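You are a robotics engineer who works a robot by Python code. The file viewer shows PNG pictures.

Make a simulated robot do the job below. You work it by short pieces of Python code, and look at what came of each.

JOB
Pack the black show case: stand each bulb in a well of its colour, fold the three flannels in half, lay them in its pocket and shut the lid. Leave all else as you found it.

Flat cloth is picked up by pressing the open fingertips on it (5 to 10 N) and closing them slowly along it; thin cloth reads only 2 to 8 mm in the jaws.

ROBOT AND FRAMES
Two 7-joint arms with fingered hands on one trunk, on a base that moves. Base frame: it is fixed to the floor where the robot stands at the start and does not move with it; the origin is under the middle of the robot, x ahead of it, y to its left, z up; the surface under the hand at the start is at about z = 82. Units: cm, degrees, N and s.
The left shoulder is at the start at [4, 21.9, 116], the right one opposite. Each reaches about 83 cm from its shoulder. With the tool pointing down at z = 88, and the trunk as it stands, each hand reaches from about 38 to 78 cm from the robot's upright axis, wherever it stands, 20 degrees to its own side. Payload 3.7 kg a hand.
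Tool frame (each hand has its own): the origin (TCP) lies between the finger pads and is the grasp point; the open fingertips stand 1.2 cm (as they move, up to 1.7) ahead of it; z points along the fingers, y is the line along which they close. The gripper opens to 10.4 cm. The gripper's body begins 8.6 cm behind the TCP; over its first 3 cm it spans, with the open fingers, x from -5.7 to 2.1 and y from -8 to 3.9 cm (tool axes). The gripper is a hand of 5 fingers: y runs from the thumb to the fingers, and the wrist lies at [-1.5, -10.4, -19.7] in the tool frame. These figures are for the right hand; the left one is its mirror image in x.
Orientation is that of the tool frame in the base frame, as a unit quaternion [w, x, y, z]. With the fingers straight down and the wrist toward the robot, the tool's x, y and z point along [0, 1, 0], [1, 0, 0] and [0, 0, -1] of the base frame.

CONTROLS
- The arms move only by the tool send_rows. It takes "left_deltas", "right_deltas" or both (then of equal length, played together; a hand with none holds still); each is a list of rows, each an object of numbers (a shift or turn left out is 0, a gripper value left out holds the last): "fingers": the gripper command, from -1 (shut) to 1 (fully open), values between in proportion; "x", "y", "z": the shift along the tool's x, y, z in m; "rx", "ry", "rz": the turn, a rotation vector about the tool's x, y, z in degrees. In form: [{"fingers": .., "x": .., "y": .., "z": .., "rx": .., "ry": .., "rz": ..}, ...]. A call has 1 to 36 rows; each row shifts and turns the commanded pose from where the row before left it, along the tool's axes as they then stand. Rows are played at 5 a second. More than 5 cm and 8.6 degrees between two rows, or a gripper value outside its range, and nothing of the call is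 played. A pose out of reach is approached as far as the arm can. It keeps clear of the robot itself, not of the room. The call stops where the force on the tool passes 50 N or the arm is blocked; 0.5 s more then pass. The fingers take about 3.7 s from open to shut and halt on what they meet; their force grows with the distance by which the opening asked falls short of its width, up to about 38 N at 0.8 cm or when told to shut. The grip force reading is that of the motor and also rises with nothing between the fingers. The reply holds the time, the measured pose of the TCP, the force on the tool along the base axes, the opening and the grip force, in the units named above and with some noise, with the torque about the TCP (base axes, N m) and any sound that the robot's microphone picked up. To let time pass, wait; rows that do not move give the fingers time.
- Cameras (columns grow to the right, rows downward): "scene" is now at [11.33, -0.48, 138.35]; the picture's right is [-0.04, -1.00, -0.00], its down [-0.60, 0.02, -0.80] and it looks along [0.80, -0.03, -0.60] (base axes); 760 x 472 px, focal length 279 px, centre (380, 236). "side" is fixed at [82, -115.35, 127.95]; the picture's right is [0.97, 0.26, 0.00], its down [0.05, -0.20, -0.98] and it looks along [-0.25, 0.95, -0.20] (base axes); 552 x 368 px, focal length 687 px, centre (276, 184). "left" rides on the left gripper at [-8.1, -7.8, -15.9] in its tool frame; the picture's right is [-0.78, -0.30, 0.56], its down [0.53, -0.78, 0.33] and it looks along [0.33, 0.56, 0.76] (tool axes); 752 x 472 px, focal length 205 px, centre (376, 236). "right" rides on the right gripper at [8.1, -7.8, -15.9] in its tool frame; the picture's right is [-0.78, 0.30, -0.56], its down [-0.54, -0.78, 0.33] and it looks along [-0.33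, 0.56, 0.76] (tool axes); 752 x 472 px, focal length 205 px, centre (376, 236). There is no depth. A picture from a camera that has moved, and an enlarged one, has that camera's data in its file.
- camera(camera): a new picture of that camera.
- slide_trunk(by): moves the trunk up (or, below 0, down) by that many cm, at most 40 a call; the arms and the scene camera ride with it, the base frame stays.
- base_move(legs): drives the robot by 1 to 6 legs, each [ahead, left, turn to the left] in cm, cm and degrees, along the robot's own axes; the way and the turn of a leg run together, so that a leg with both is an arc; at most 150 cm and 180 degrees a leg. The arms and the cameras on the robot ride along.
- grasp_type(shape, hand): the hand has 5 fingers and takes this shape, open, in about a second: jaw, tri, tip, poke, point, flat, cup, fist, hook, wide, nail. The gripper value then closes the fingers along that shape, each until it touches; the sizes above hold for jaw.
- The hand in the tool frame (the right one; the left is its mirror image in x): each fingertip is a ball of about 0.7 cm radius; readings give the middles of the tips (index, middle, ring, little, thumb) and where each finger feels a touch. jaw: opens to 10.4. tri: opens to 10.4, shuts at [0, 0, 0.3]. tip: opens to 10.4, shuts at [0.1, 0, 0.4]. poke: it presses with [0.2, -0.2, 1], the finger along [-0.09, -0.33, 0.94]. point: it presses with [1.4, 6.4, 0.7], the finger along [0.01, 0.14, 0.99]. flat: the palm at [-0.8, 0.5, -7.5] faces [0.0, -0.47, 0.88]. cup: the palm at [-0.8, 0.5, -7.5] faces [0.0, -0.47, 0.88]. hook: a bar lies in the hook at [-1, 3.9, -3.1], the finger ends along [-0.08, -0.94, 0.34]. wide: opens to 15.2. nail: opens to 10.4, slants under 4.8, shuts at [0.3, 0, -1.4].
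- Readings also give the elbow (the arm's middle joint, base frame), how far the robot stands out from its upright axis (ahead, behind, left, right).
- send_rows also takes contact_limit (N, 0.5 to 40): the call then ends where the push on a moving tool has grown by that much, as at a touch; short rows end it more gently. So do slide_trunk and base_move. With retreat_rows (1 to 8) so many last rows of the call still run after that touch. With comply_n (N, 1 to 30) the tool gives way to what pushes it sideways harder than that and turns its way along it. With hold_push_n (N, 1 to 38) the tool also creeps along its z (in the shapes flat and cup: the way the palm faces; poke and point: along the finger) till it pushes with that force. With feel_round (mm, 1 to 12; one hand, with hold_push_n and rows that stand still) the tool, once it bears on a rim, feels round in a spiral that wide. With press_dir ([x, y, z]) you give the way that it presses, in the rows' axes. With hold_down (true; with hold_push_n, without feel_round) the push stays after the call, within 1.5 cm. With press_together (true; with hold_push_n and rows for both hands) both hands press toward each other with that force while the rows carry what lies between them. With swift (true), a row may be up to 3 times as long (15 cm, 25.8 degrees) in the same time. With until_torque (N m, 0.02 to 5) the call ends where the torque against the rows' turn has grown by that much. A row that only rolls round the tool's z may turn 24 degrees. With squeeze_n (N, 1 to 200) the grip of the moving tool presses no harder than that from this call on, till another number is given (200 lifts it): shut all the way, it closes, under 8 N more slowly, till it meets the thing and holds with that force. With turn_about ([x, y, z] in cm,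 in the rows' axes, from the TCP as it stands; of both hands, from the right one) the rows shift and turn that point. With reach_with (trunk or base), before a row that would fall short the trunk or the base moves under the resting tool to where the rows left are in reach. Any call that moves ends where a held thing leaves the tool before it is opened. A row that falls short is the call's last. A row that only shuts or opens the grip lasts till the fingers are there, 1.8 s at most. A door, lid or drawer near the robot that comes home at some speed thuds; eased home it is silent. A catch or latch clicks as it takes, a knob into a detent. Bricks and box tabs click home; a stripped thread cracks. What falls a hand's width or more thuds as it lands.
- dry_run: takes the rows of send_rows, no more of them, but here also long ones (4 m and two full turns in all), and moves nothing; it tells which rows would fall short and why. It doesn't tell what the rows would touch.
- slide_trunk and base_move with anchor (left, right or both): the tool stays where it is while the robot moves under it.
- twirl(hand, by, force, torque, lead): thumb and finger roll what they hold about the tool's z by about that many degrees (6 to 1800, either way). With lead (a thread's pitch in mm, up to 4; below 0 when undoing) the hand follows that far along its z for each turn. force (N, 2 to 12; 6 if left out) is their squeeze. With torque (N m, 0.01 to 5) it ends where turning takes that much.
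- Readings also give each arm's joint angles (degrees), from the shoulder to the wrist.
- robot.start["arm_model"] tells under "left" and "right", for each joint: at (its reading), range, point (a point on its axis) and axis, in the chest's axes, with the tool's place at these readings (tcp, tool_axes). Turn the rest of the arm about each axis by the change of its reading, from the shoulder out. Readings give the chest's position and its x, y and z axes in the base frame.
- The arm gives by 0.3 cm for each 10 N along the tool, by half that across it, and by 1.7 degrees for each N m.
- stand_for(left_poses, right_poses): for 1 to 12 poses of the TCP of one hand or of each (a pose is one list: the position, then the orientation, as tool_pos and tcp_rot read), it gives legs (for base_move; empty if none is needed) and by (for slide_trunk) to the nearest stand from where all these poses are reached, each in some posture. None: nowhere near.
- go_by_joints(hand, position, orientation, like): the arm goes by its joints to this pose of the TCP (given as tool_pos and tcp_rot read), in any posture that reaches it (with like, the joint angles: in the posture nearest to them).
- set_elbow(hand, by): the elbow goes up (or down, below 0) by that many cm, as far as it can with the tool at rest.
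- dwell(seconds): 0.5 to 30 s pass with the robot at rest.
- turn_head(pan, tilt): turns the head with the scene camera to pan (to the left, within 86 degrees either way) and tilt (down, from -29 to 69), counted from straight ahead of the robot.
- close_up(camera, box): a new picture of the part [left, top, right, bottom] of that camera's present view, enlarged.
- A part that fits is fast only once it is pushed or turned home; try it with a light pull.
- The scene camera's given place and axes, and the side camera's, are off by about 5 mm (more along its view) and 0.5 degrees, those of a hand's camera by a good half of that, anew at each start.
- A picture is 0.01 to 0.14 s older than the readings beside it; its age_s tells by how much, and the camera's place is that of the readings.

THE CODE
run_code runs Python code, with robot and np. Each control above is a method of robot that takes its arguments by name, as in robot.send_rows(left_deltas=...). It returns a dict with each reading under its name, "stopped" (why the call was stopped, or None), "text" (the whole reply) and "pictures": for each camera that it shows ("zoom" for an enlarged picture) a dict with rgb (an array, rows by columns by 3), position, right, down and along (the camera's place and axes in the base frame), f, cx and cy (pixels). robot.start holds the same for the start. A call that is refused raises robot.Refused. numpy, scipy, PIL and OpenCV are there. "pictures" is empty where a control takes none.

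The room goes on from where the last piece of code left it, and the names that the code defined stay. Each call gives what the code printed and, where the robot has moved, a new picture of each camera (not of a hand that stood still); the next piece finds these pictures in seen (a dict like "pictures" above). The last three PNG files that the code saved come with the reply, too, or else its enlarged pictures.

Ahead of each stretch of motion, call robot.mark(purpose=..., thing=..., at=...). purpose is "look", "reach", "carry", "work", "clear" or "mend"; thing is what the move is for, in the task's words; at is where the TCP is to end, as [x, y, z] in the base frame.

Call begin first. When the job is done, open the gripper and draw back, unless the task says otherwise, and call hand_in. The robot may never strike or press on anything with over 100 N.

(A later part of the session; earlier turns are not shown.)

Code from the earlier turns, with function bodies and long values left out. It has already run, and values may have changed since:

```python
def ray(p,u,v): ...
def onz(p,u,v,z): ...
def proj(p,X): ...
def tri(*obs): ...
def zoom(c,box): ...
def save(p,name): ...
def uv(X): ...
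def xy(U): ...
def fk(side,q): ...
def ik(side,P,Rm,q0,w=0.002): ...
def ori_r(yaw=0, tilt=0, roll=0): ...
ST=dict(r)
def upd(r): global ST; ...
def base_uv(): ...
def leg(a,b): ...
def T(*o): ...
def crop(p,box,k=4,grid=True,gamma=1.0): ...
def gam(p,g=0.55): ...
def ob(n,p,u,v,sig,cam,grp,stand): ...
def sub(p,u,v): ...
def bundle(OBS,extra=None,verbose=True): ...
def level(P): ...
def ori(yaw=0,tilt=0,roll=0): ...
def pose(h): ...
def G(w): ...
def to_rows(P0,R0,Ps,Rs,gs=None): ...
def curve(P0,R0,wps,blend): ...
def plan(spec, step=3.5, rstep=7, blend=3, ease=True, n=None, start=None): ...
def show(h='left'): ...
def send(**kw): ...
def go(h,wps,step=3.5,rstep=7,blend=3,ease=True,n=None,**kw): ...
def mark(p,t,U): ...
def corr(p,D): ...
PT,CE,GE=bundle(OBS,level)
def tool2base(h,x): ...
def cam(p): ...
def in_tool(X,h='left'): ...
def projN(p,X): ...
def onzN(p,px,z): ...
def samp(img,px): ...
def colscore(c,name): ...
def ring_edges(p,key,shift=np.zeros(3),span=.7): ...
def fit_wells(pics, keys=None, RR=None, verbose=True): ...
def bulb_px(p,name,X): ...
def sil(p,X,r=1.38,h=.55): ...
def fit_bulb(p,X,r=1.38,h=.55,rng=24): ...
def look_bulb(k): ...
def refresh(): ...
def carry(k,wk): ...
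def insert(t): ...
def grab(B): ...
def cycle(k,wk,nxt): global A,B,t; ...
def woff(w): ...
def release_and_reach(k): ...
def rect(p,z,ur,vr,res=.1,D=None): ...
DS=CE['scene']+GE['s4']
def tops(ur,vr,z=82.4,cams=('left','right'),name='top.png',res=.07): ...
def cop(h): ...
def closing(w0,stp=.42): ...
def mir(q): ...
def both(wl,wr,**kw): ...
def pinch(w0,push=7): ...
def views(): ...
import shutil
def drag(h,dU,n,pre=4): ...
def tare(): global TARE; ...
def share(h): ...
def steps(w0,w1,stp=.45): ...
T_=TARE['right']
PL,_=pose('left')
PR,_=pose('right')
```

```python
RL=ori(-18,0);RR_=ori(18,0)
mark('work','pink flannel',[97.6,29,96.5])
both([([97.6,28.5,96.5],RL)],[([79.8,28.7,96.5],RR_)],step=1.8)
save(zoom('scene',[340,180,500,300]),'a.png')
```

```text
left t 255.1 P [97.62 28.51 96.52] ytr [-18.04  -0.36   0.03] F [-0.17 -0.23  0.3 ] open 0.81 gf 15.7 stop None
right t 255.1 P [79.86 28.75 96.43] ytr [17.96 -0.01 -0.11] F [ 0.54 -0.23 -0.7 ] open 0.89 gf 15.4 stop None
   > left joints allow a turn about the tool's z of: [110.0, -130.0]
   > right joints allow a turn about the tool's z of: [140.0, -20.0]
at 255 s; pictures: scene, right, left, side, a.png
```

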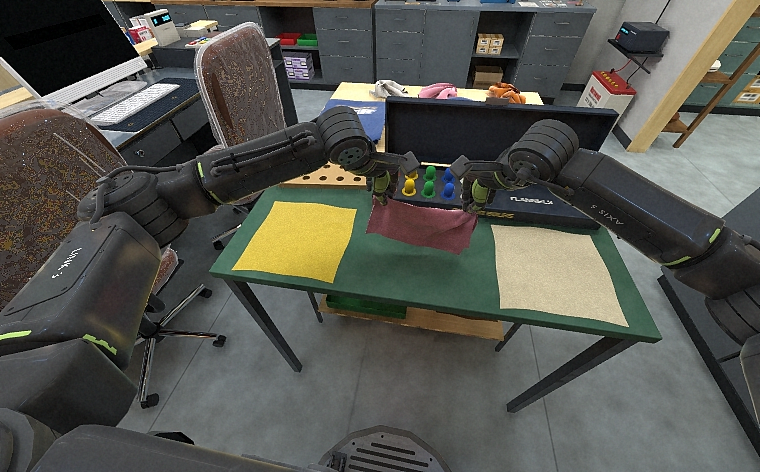

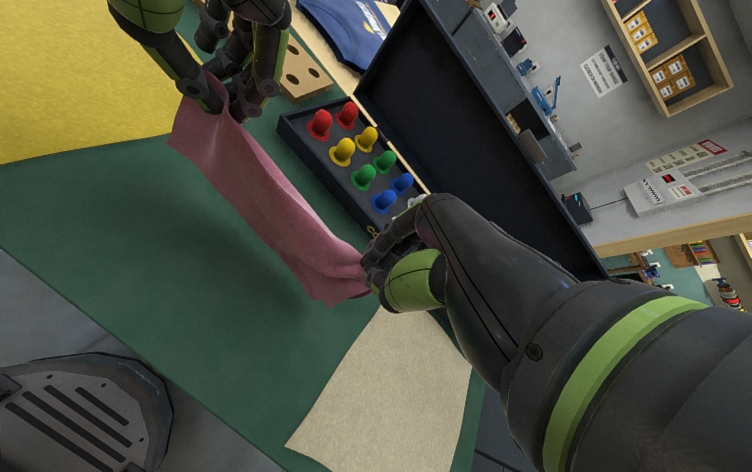

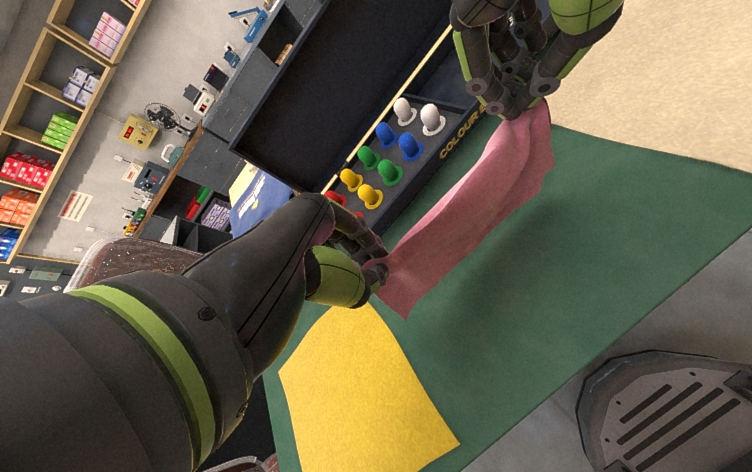

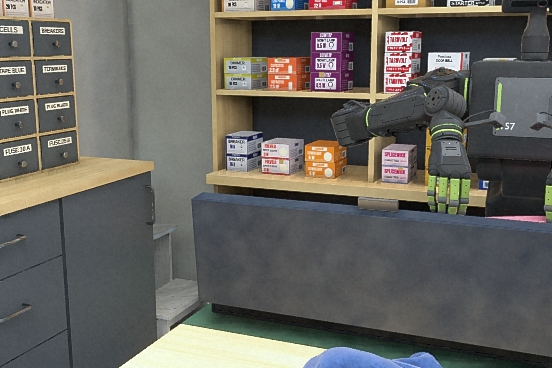

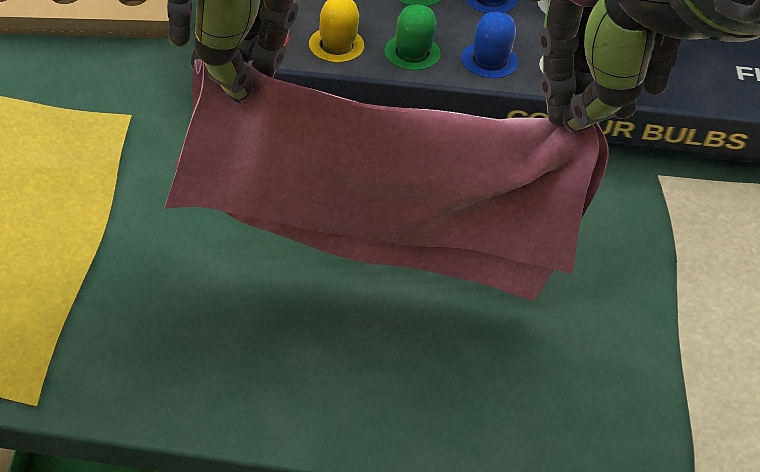

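```python
za=zoom('scene',[340,180,500,300]);zb=zoom('left',[370,80,600,330]);zc=zoom('right',[150,60,400,320])
save(gam(zb,.7),'b.png');save(gam(zc,.7),'c.png')
zas=corr(za,DS)
print(T((zas,166,208),(cam(seen['left']),405,319),(corr(seen['right'],CE['right']),167,143)))
print(T((zas,573,272),(corr(seen['right'],CE['right']),330,305)))
def onv(p,u,v,vv):
    o,d=ray(p,u,v);o=uv(o);d=uv(d);return o+d*(vv-o[1])/d[1]
for px in [(166,208),(573,272),(535,301),(370,240),(370,265),(380,104),(225,212)]: print(px,onv(zas,*px,28.3))
```

```text
(array([102.07,  30.71,  88.04]), [0.12, 0.41, 0.31])
(array([77.75, 29.9 , 85.73]), [0.23, 0.23])
(166, 208) [102.82  28.3   85.19]
(573, 272) [77.07 28.3  83.95]
(535, 301) [78.73 28.3  80.66]
(370, 240) [89.7  28.3  84.57]
(370, 265) [89.49 28.3  82.14]
(380, 104) [90.15 28.3  95.98]
(225, 212) [98.98 28.3  85.51]
at 256 s; pictures: b.png, c.png
```

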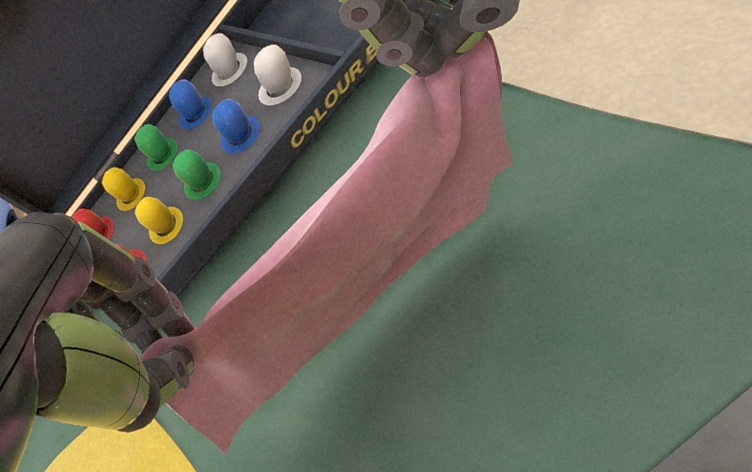

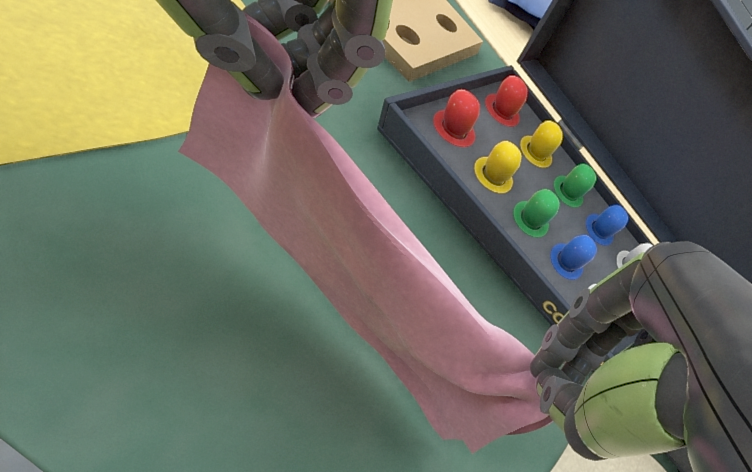

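```python
mark('work','pink flannel',[97.6,35.5,84.2])
def lay(u,path): return [([u,v,z],None) for v,z in path]
path=[(24.5,95),(25.5,92.8),(33.5,85.2),(35.5,84.2)]
both(lay(97.6,path),lay(79.8,[(v+.3,z) for v,z in path]),step=1.5,blend=1.5)
tops((70,108),(10,47),z=82.6);views()
```

```text
left t 259.4 P [97.51 35.47 84.18] ytr [-17.93  -0.25   0.06] F [-0.4  -0.76  0.4 ] open 0.81 gf 15.1 stop None
right t 259.4 P [79.84 35.78 84.2 ] ytr [17.96  0.01  0.11] F [ 0.72 -0.81  0.  ] open 0.89 gf 15.0 stop None
   > left joints allow a turn about the tool's z of: [200.0, -130.0]
   > right joints allow a turn about the tool's z of: [320.0, -30.0]
at 259 s; pictures: scene, right, left, side, top.png, a.png
```

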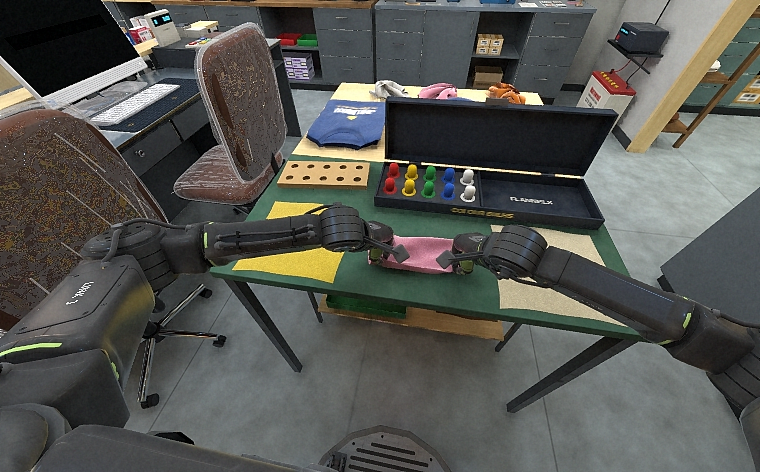

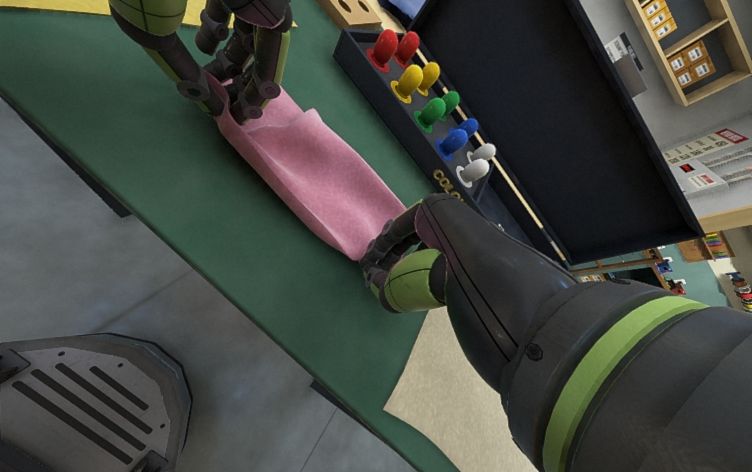

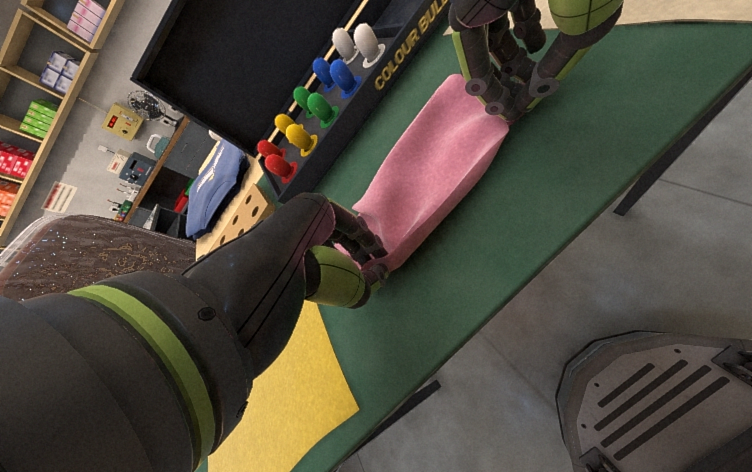

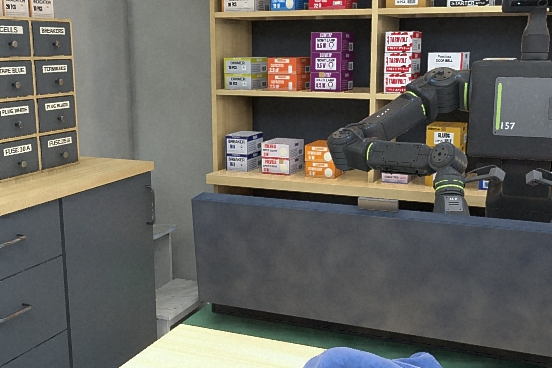

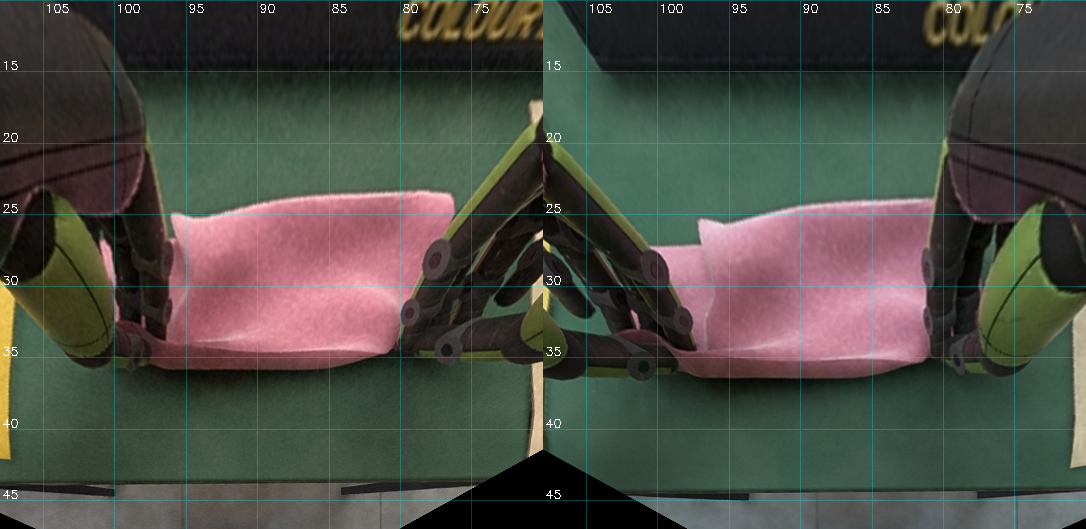

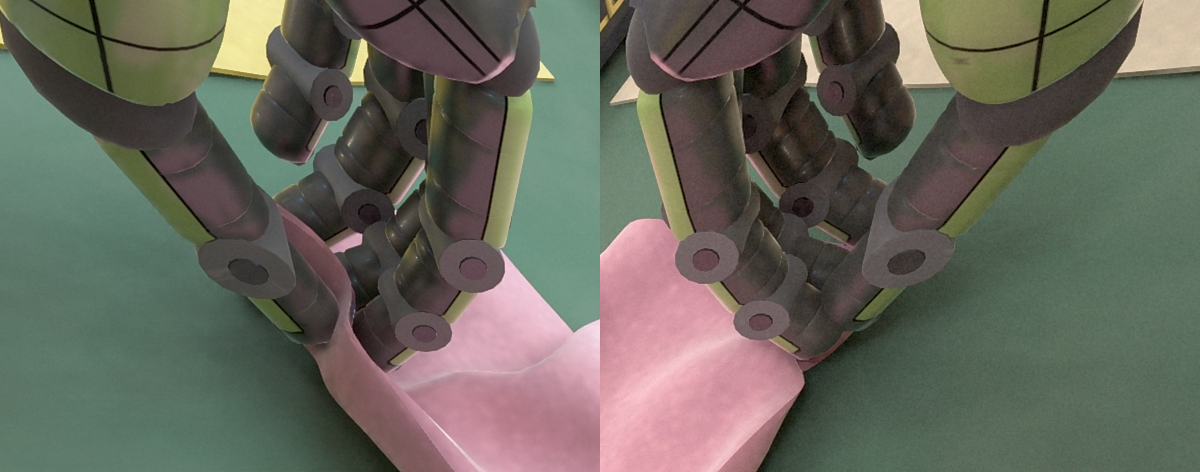

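```python
save(zoom('right',[220,70,420,270]),'a.png');save(zoom('left',[330,60,530,280]),'b.png');save(zoom('scene',[370,215,480,290]),'c.png')
```

```text
at 259 s; pictures: a.png, b.png, c.png
```

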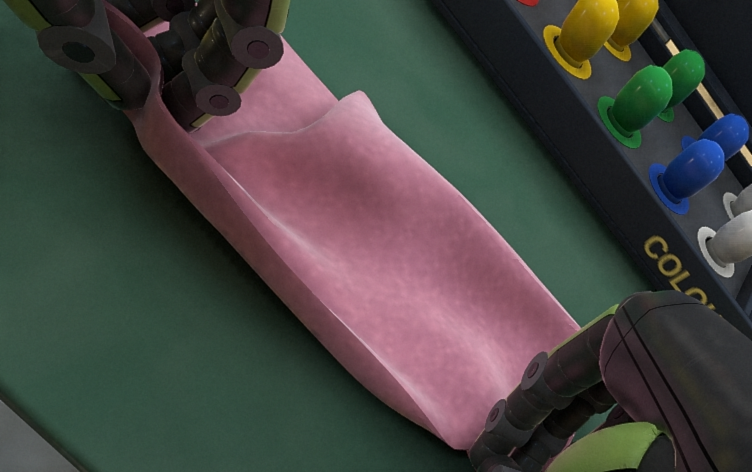

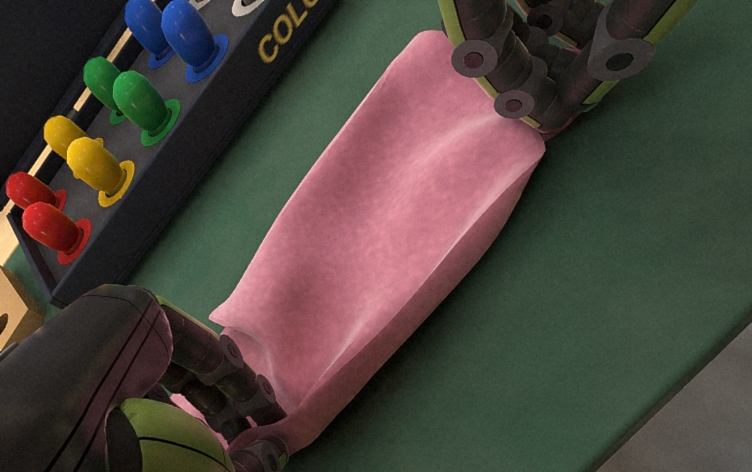

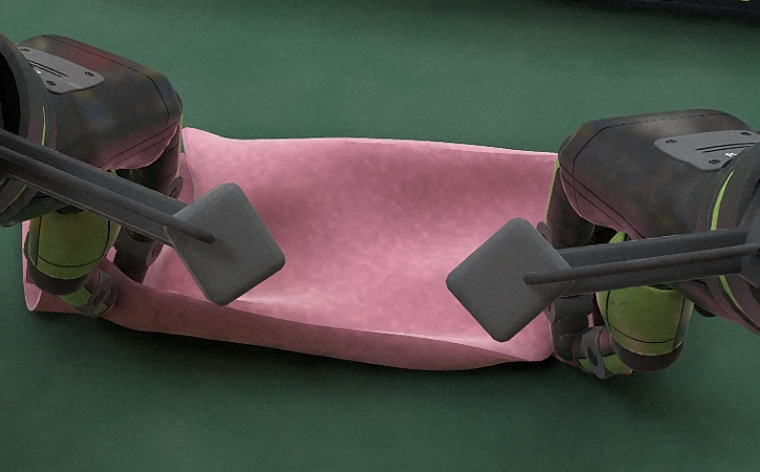

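```python
ya=corr(zoom('right',[220,70,420,270]),CE['right']);yb=cam(zoom('left',[330,60,530,280]));yc=corr(zoom('scene',[370,215,480,290]),DS)
print(T((ya,360,92),(yb,209,319),(yc,186,128)))
print(T((ya,466,449),(yb,546,146)))
for z in (82.5,84,85.5):
    print(z,[uv(onz(yc,*p,z)).round(1) for p in [(340,138),(540,154)]],[uv(onz(yb,*p,z)).round(1) for p in [(300,175),(415,35)]],[uv(onz(ya,*p,z)).round(1) for p in [(470,200),(575,325)]])
def hand_fit(): pass
save(np.hstack([rect(p,84.5,(72,106),(18,42),.06) for p in (ya,yb)]),'a.png')
```

```text
(array([95.67, 27.6 , 84.67]), [0.19, 0.06, 0.13])
(array([81.18, 35.03, 83.14]), [0.12, 0.12])
82.5 [array([89.5, 25. , 82.5]), array([81.3, 24.5, 82.5])] [array([86.2, 23.1, 82.5]), array([76.6, 23.3, 82.5])] [array([89.9, 24.2, 82.5]), array([81.1, 24. , 82.5])]
84 [array([89.5, 26.3, 84. ]), array([81.6, 25.9, 84. ])] [array([86.7, 25.1, 84. ]), array([77.9, 25.2, 84. ])] [array([89.5, 26. , 84. ]), array([81.4, 25.8, 84. ])]
85.5 [array([89.5, 27.7, 85.5]), array([81.8, 27.3, 85.5])] [array([87.3, 27. , 85.5]), array([79.3, 27.1, 85.5])] [array([89. , 27.8, 85.5]), array([81.7, 27.7, 85.5])]
at 259 s; pictures: a.png
```

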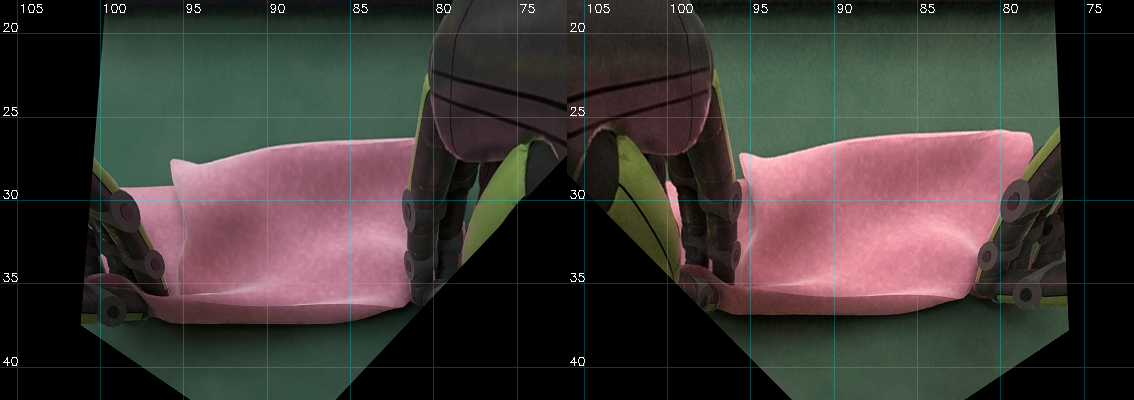

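```python
mark('mend','pink flannel',[97.6,26.5,84.2])
path=[(35.5,90),(38.5,98.5)]
both(lay(97.6,path),lay(79.8,[(v+.3,z) for v,z in path]),step=2,blend=2)
za=zoom('scene',[330,200,510,335]);save(za,'b.png');save(gam(zoom('right',[150,60,400,320]),.7),'c.png');save(gam(zoom('left',[350,60,600,330]),.7),'d.png')
```

```text
left t 261.9 P [97.56 38.51 98.5 ] ytr [-17.93  -0.36   0.03] F [-0.03 -0.51  0.1 ] open 0.81 gf 15.6 stop None
right t 261.9 P [79.73 38.9  98.5 ] ytr [17.96 -0.01 -0.11] F [ 0.38 -0.55 -0.6 ] open 0.89 gf 14.6 stop None
   > left joints allow a turn about the tool's z of: [210.0, -150.0]
   > right joints allow a turn about the tool's z of: [320.0, -30.0]
at 263 s; pictures: scene, right, left, side, b.png, c.png, d.png
```

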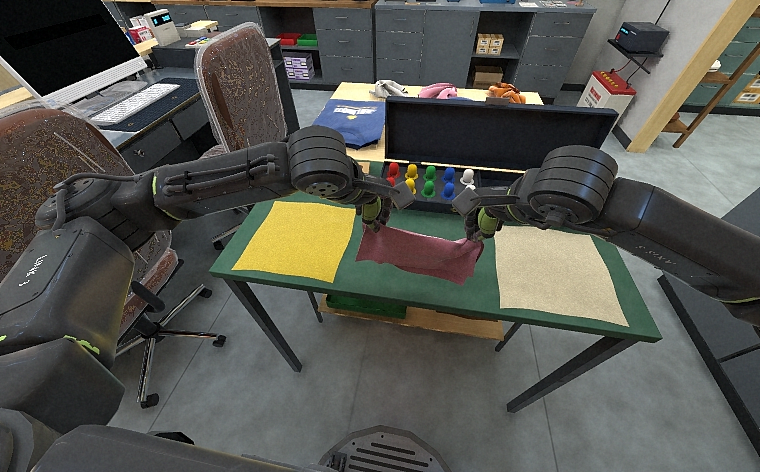

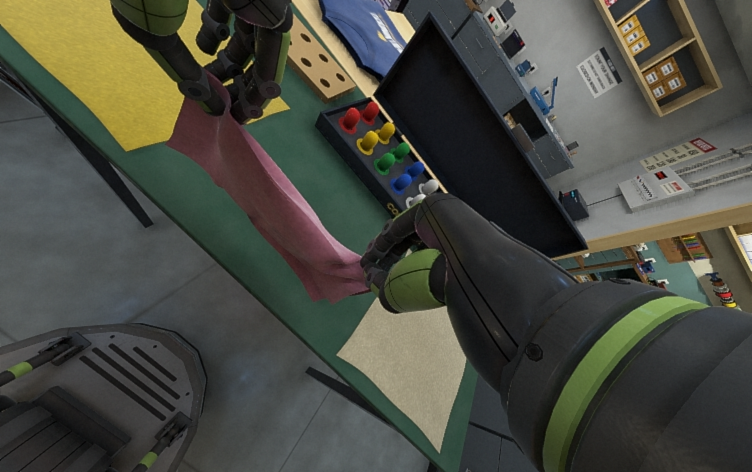

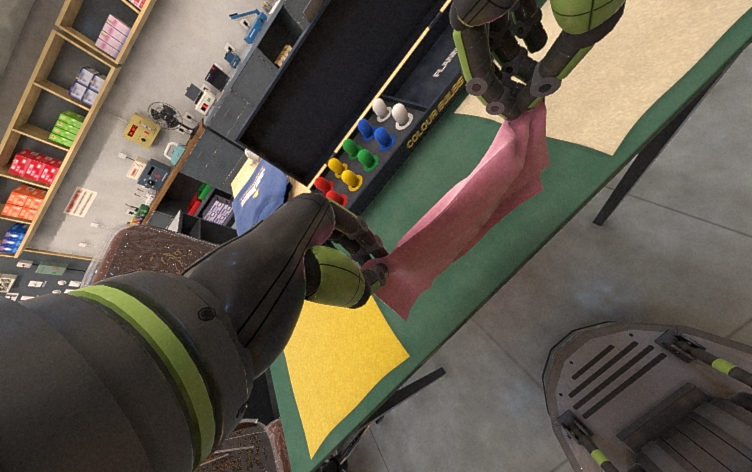

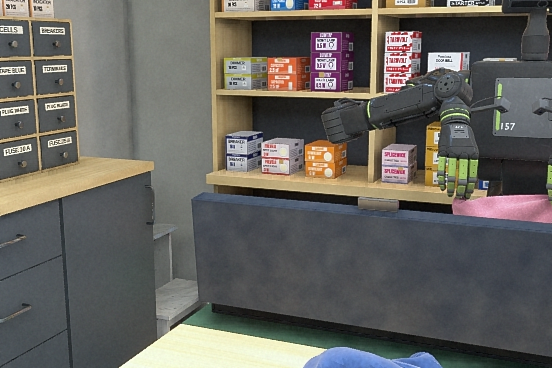

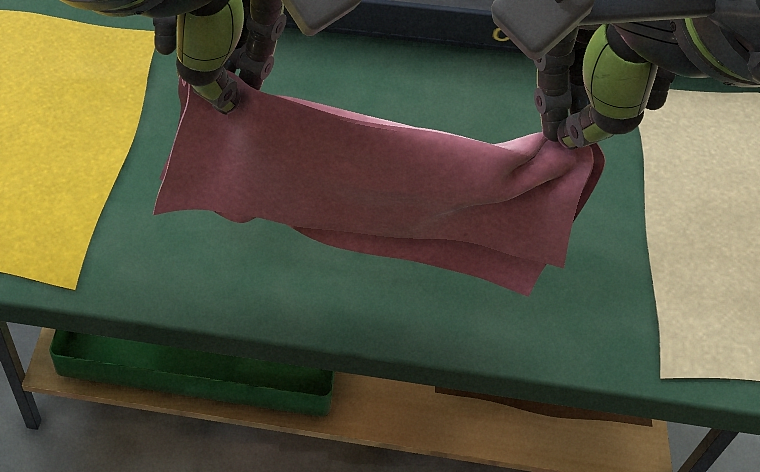

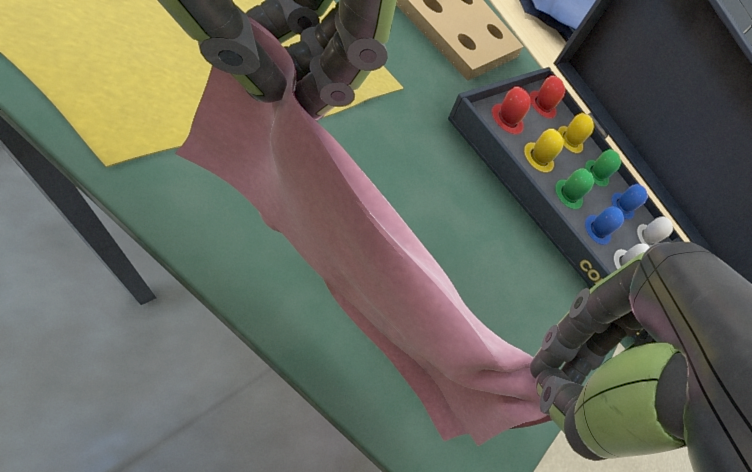

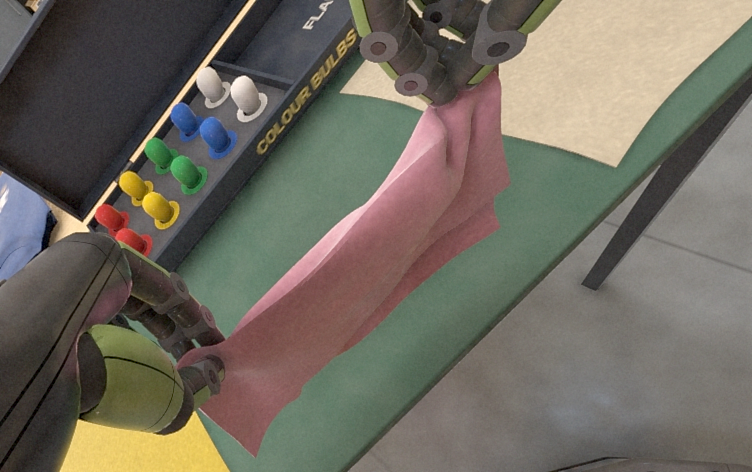

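```python
zb=cam(zoom('left',[350,60,600,330]));zc=corr(zoom('right',[150,60,400,320]),CE['right']);zas=corr(za,DS)
print('far right',T((zas,528,295),(zb,499,229),(zc,444,440)),'near right',T((zas,564,267),(zb,509,187),(zc,476,444)),'near left',T((zas,154,214),(zb,256,457),(zc,177,152)))
path=[(37,95),(28.5,86),(26,84.2)]
both(lay(97.6,path),lay(79.8,[(v+.3,z) for v,z in path]),step=1.5,blend=1.5)
tops((70,108),(10,47),z=82.6);views()
```

```text
far right (array([79.61, 40.8 , 86.64]), [0.19, 0.19, 0.23]) near right (array([78.1 , 40.11, 88.95]), [0.28, 0.19, 0.27]) near left (array([101.92,  41.06,  90.25]), [0.09, 0.31, 0.24])
left t 266.4 P [97.57 25.93 84.27] ytr [-17.93  -0.16   0.2 ] F [-0.06 -0.31  0.6 ] open 0.81 gf 15.0 stop None
right t 266.4 P [79.99 26.29 84.17] ytr [17.96 -0.11  0.01] F [ 0.33 -0.16 -0.3 ] open 0.89 gf 15.3 stop None
   > left joints allow a turn about the tool's z of: [90.0, -110.0]
   > right joints allow a turn about the tool's z of: [110.0, -20.0]
at 266 s; pictures: scene, right, left, side, top.png, a.png
```

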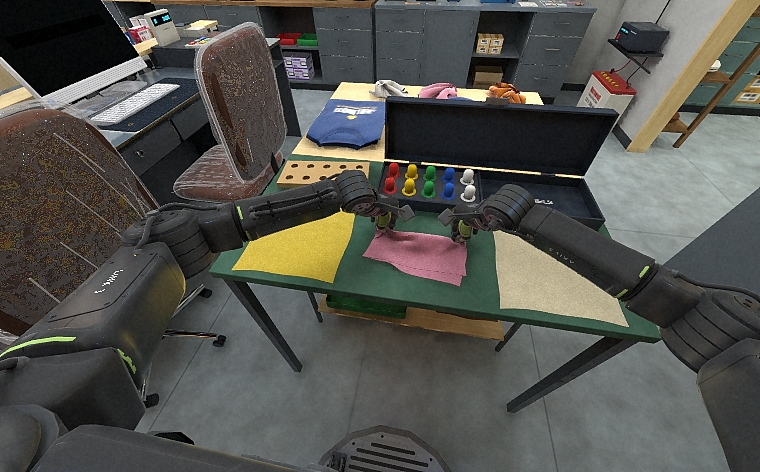

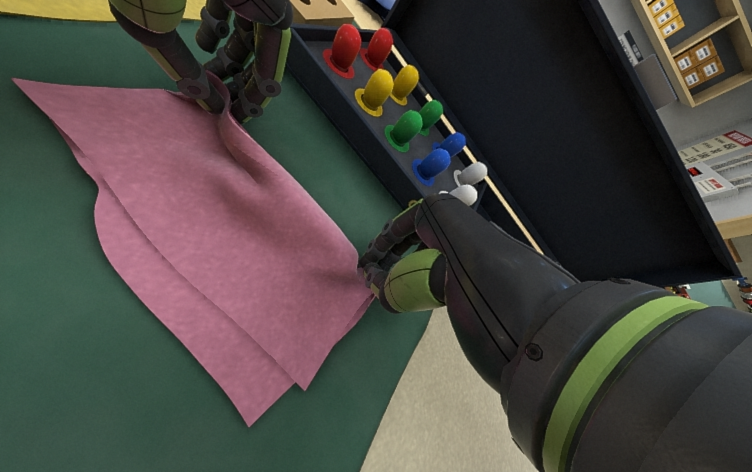

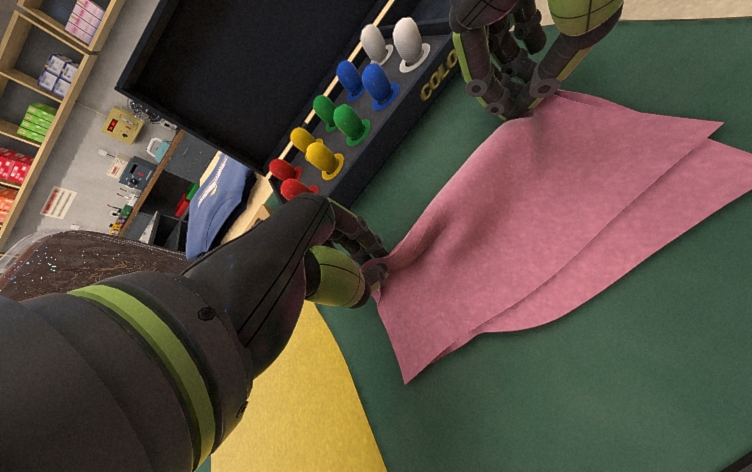

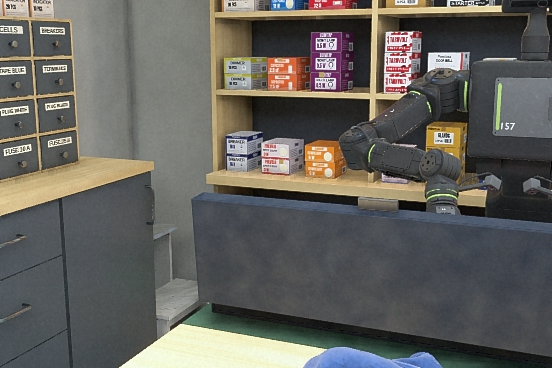

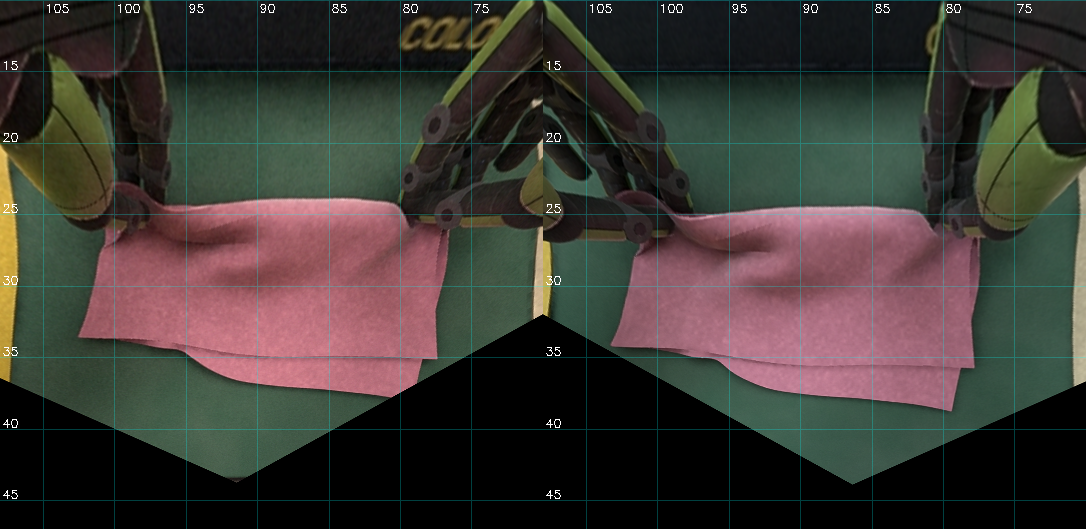

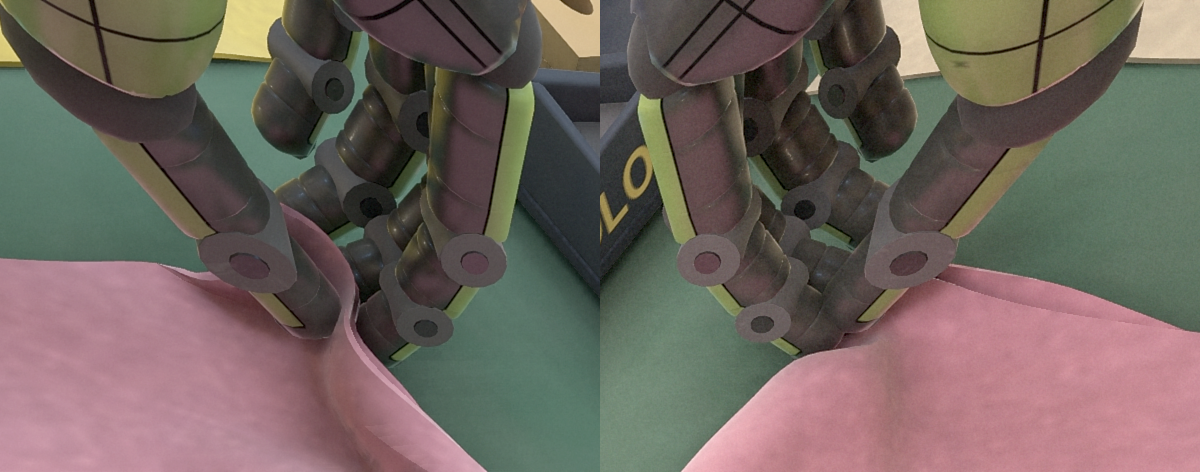

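```python
mark('clear','pink flannel',[97.6,28,92])
send(left_deltas=[dict(fingers=G(4))],right_deltas=[dict(fingers=G(4))])
both([([97.6,25.5,87.5],None),([97.6,29,92],None,G(9))],[([79.9,25.8,87.5],None),([79.9,29,92],None,G(9))],step=2.5,blend=2)
tops((70,108),(10,47),z=82.6);save(zoom('scene',[345,205,485,305]),'a.png');save(np.hstack([zoom('left',[350,110,580,380])['rgb'][:,120:640],zoom('right',[130,110,390,380])['rgb'][:,120:640]]),'b.png')
```

```text
left t 267.6 P [97.6  25.95 84.3 ] ytr [-17.93  -0.05   0.22] F [-0.04 -0.41  0.6 ] open 4.08 gf 0.0 stop None
right t 267.6 P [79.95 26.26 84.18] ytr [17.96 -0.    0.  ] F [ 0.34 -0.25 -0.3 ] open 3.83 gf 0.0 stop None
   > left_mean force: [-0.17, -0.35, 0.63]
   > right_mean force: [0.24, -0.27, -0.39]
   > left joints allow a turn about the tool's z of: [90.0, -110.0]
   > right joints allow a turn about the tool's z of: [110.0, -20.0]
left t 269.4 P [97.61 28.98 91.98] ytr [-17.93  -0.05   0.22] F [ 0.   -0.71  0.4 ] open 8.94 gf 0.1 stop None
right t 269.4 P [79.83 28.96 92.02] ytr [17.96 -0.01 -0.11] F [ 0.4  -0.65 -0.5 ] open 9.26 gf 0.0 stop None
   > left joints allow a turn about the tool's z of: [120.0, -140.0]
   > right joints allow a turn about the tool's z of: [140.0, -20.0]
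at 269 s; pictures: scene, right, left, side, top.png, a.png, b.png
```

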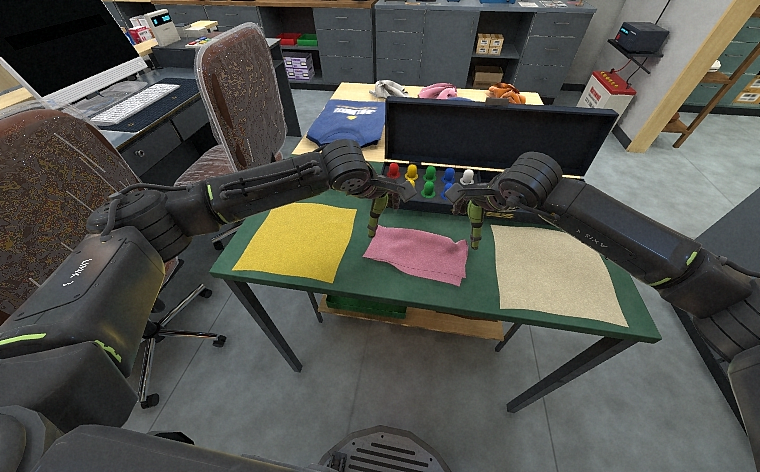

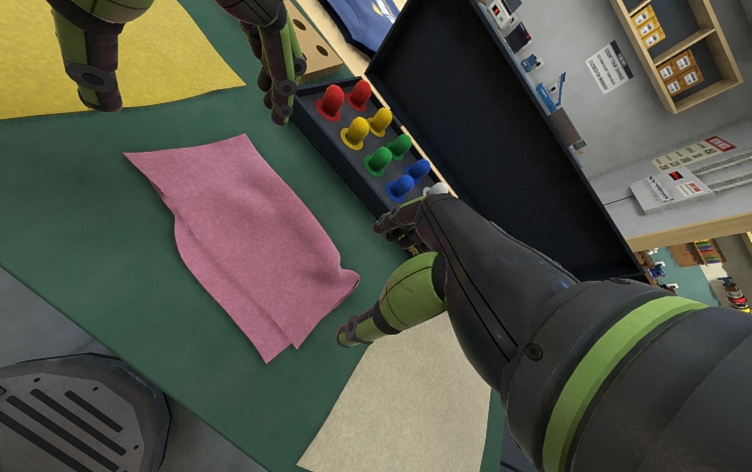

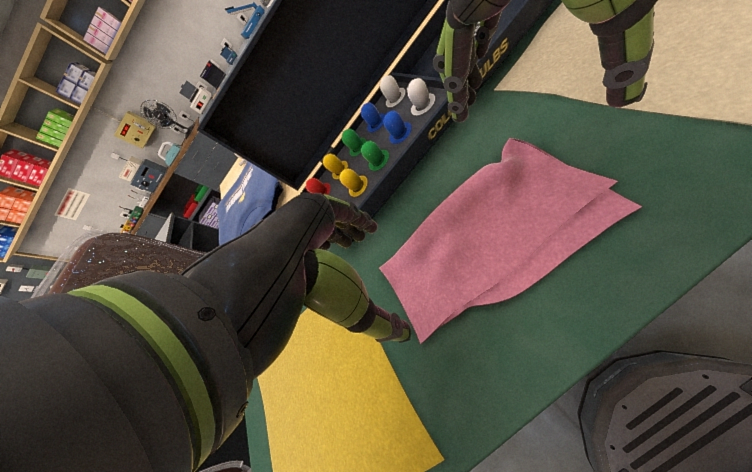

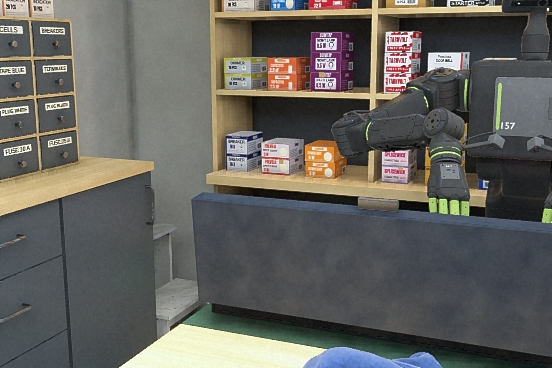

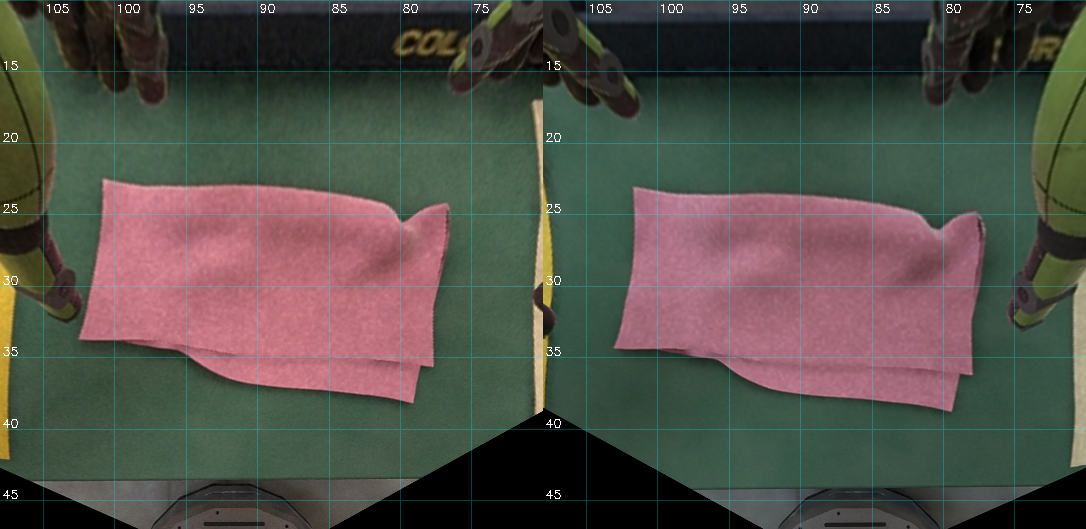

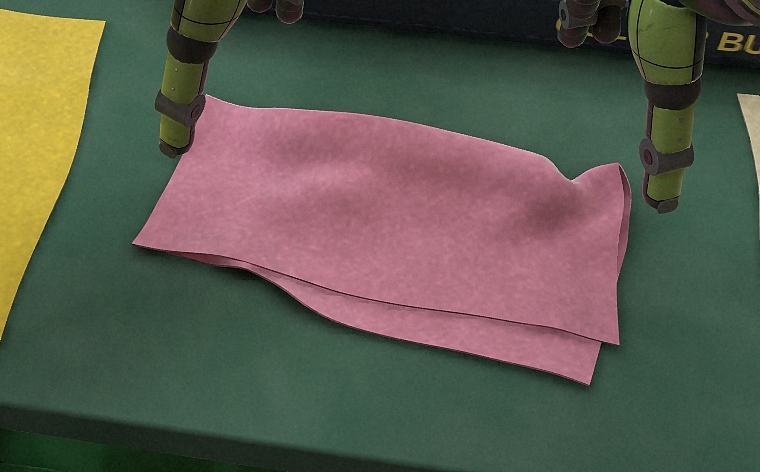

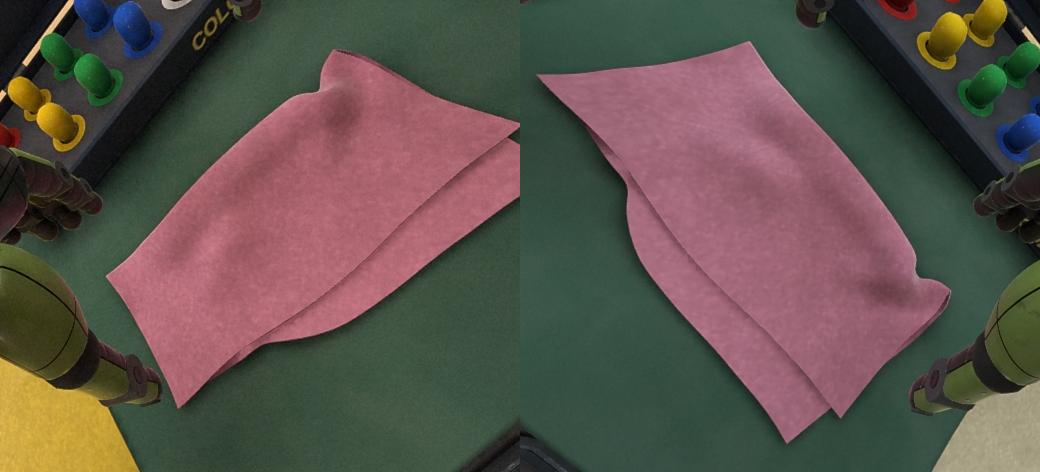

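```python
mark('reach','beige flannel',[66.8,29.5,83.5])
r=upd(robot.base_move(legs=[leg(base_uv(),[58.2,85,-90])]));print(r['stopped'],base_uv());show('left');show('right')
tops((39,77),(10,47),z=82.4)
```

```text
None [ 58.14  84.28 -89.8 ]
left t 272.1 P [66.74 29.03 91.98] ytr [-17.81  -0.05   0.22] F [-0.13 -0.52  0.5 ] open 8.94 gf 0.1 stop None
right t 272.1 P [48.96 29.   92.  ] ytr [18.07 -0.    0.  ] F [ 0.18 -0.58 -0.5 ] open 9.26 gf 0.0 stop None
at 272 s; pictures: scene, right, left, side, top.png
```

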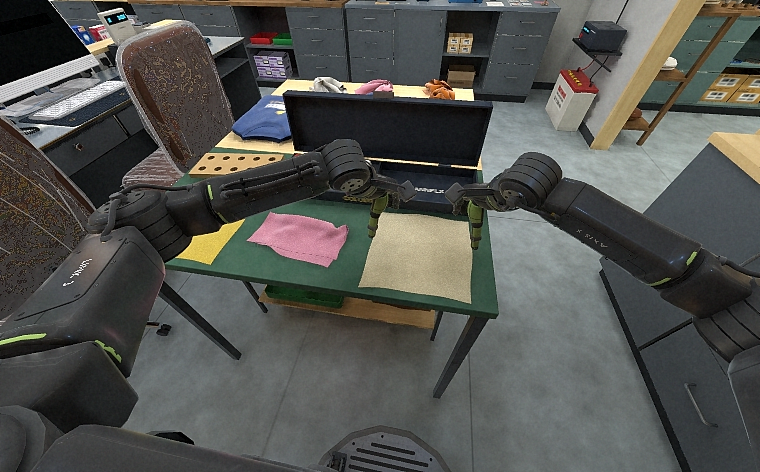

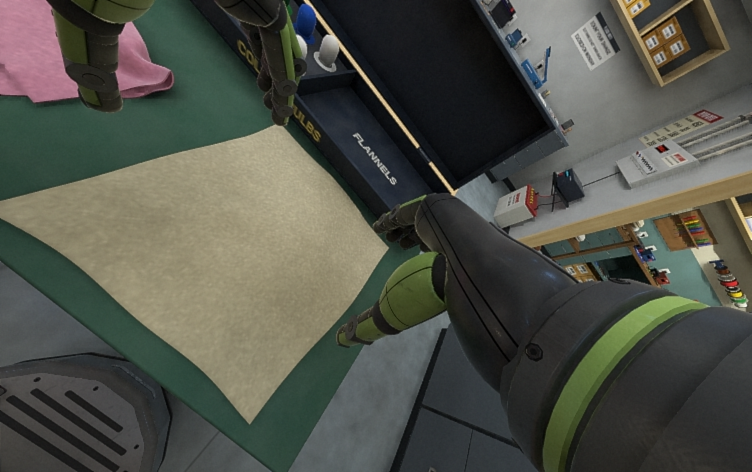

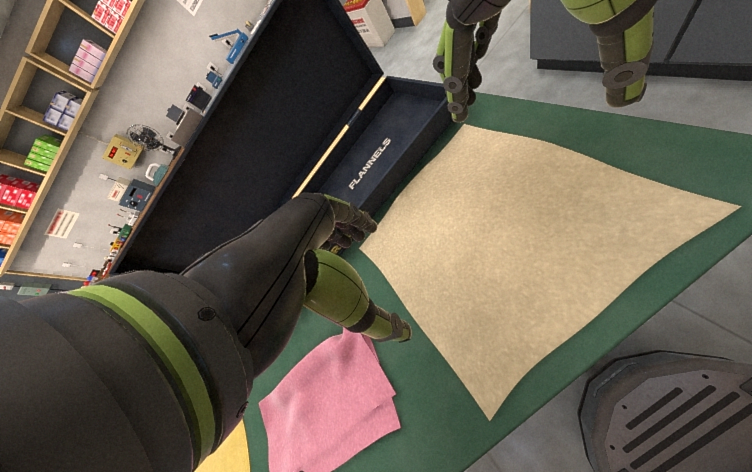

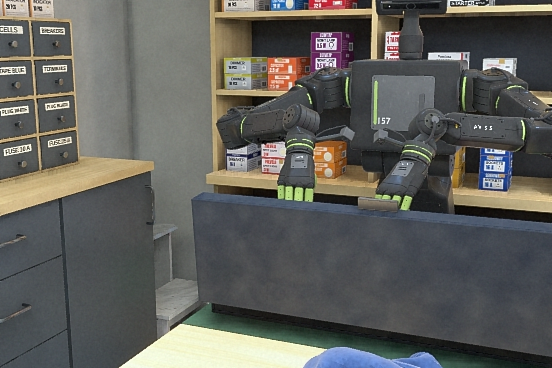

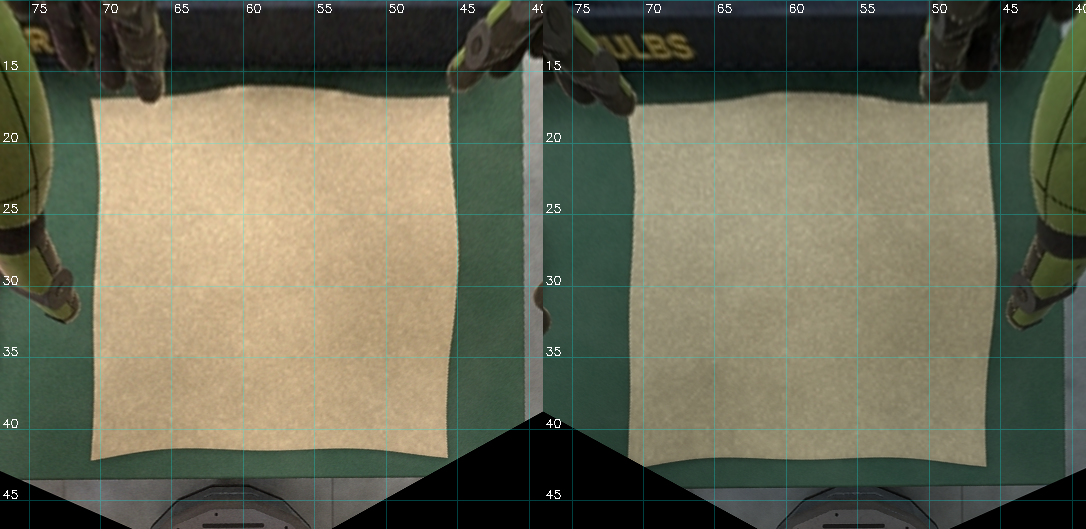

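```python
RL=ori(-18,.7);RR_=ori(18,.7);WC=9.2
both([([66.4,29.0,84.0],RL,G(WC))],[([49.5,29.5,83.95],RR_,G(WC))],step=2.5);tare();print(ST['left_fingertips'],ST['right_fingertips'])
mark('work','beige flannel',[66.4,29,83.4])
rows=[{}]*6+steps(WC,3.8)+[{}]
send(left_deltas=rows,right_deltas=rows,hold_push_n=11,squeeze_n=20);share('left');share('right')
tops((39,77),(10,47),z=82.4);views()
```

```text
left t 273.7 P [66.48 28.98 83.98] ytr [-17.68   0.5   -0.12] F [-0.03 -0.51  0.7 ] open 9.15 gf 0.0 stop None
right t 273.7 P [49.55 29.52 83.87] ytr [18.18  0.7   0.05] F [ 0.23 -0.17 -0.5 ] open 9.45 gf 0.1 stop None
   > left joints allow a turn about the tool's z of: [110.0, -130.0]
   > right joints allow a turn about the tool's z of: [140.0, -30.0]
[[-0.55, 5.24, 0.45], [1.17, 5.3, 0.48], [2.86, 5.43, 0.05], [4.28, 5.26, -1.65], [-0.01, -5.43, 0.29]] [[0.62, 5.47, 0.38], [-1.06, 5.37, 0.41], [-2.86, 5.45, 0.1], [-4.26, 5.34, -1.73], [0.09, -5.52, 0.25]]
left t 284.4 P [66.2  28.67 83.53] ytr [-18.18   1.78  -0.05] F [-2.98 -5.99 11.3 ] open 2.62 gf 2.0 stop None
right t 284.4 P [49.76 29.03 83.51] ytr [18.18  1.41  0.34] F [ 3.11 -7.53 13.4 ] open 3.86 gf 0.1 stop None
   > left_mean force: [-1.03, -1.84, 10.01]
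   > right_mean force: [0.79, -2.1, 10.5]
   > left joints allow a turn about the tool's z of: [100.0, -130.0]
   > right joints allow a turn about the tool's z of: [130.0, -30.0]
left F [ -1.1    6.45 -10.4 ] cop y 1.72 fingers 2.14 thumb -1.38 share on fingers 0.88 z [0.28 0.4  0.19]
right F [  0.52   8.24 -13.7 ] cop y -2.83 fingers 2.82 thumb -2.59 share on fingers -0.04 z [0.47 0.38 0.3 ]
at 285 s; pictures: scene, right, left, side, top.png, a.png
```

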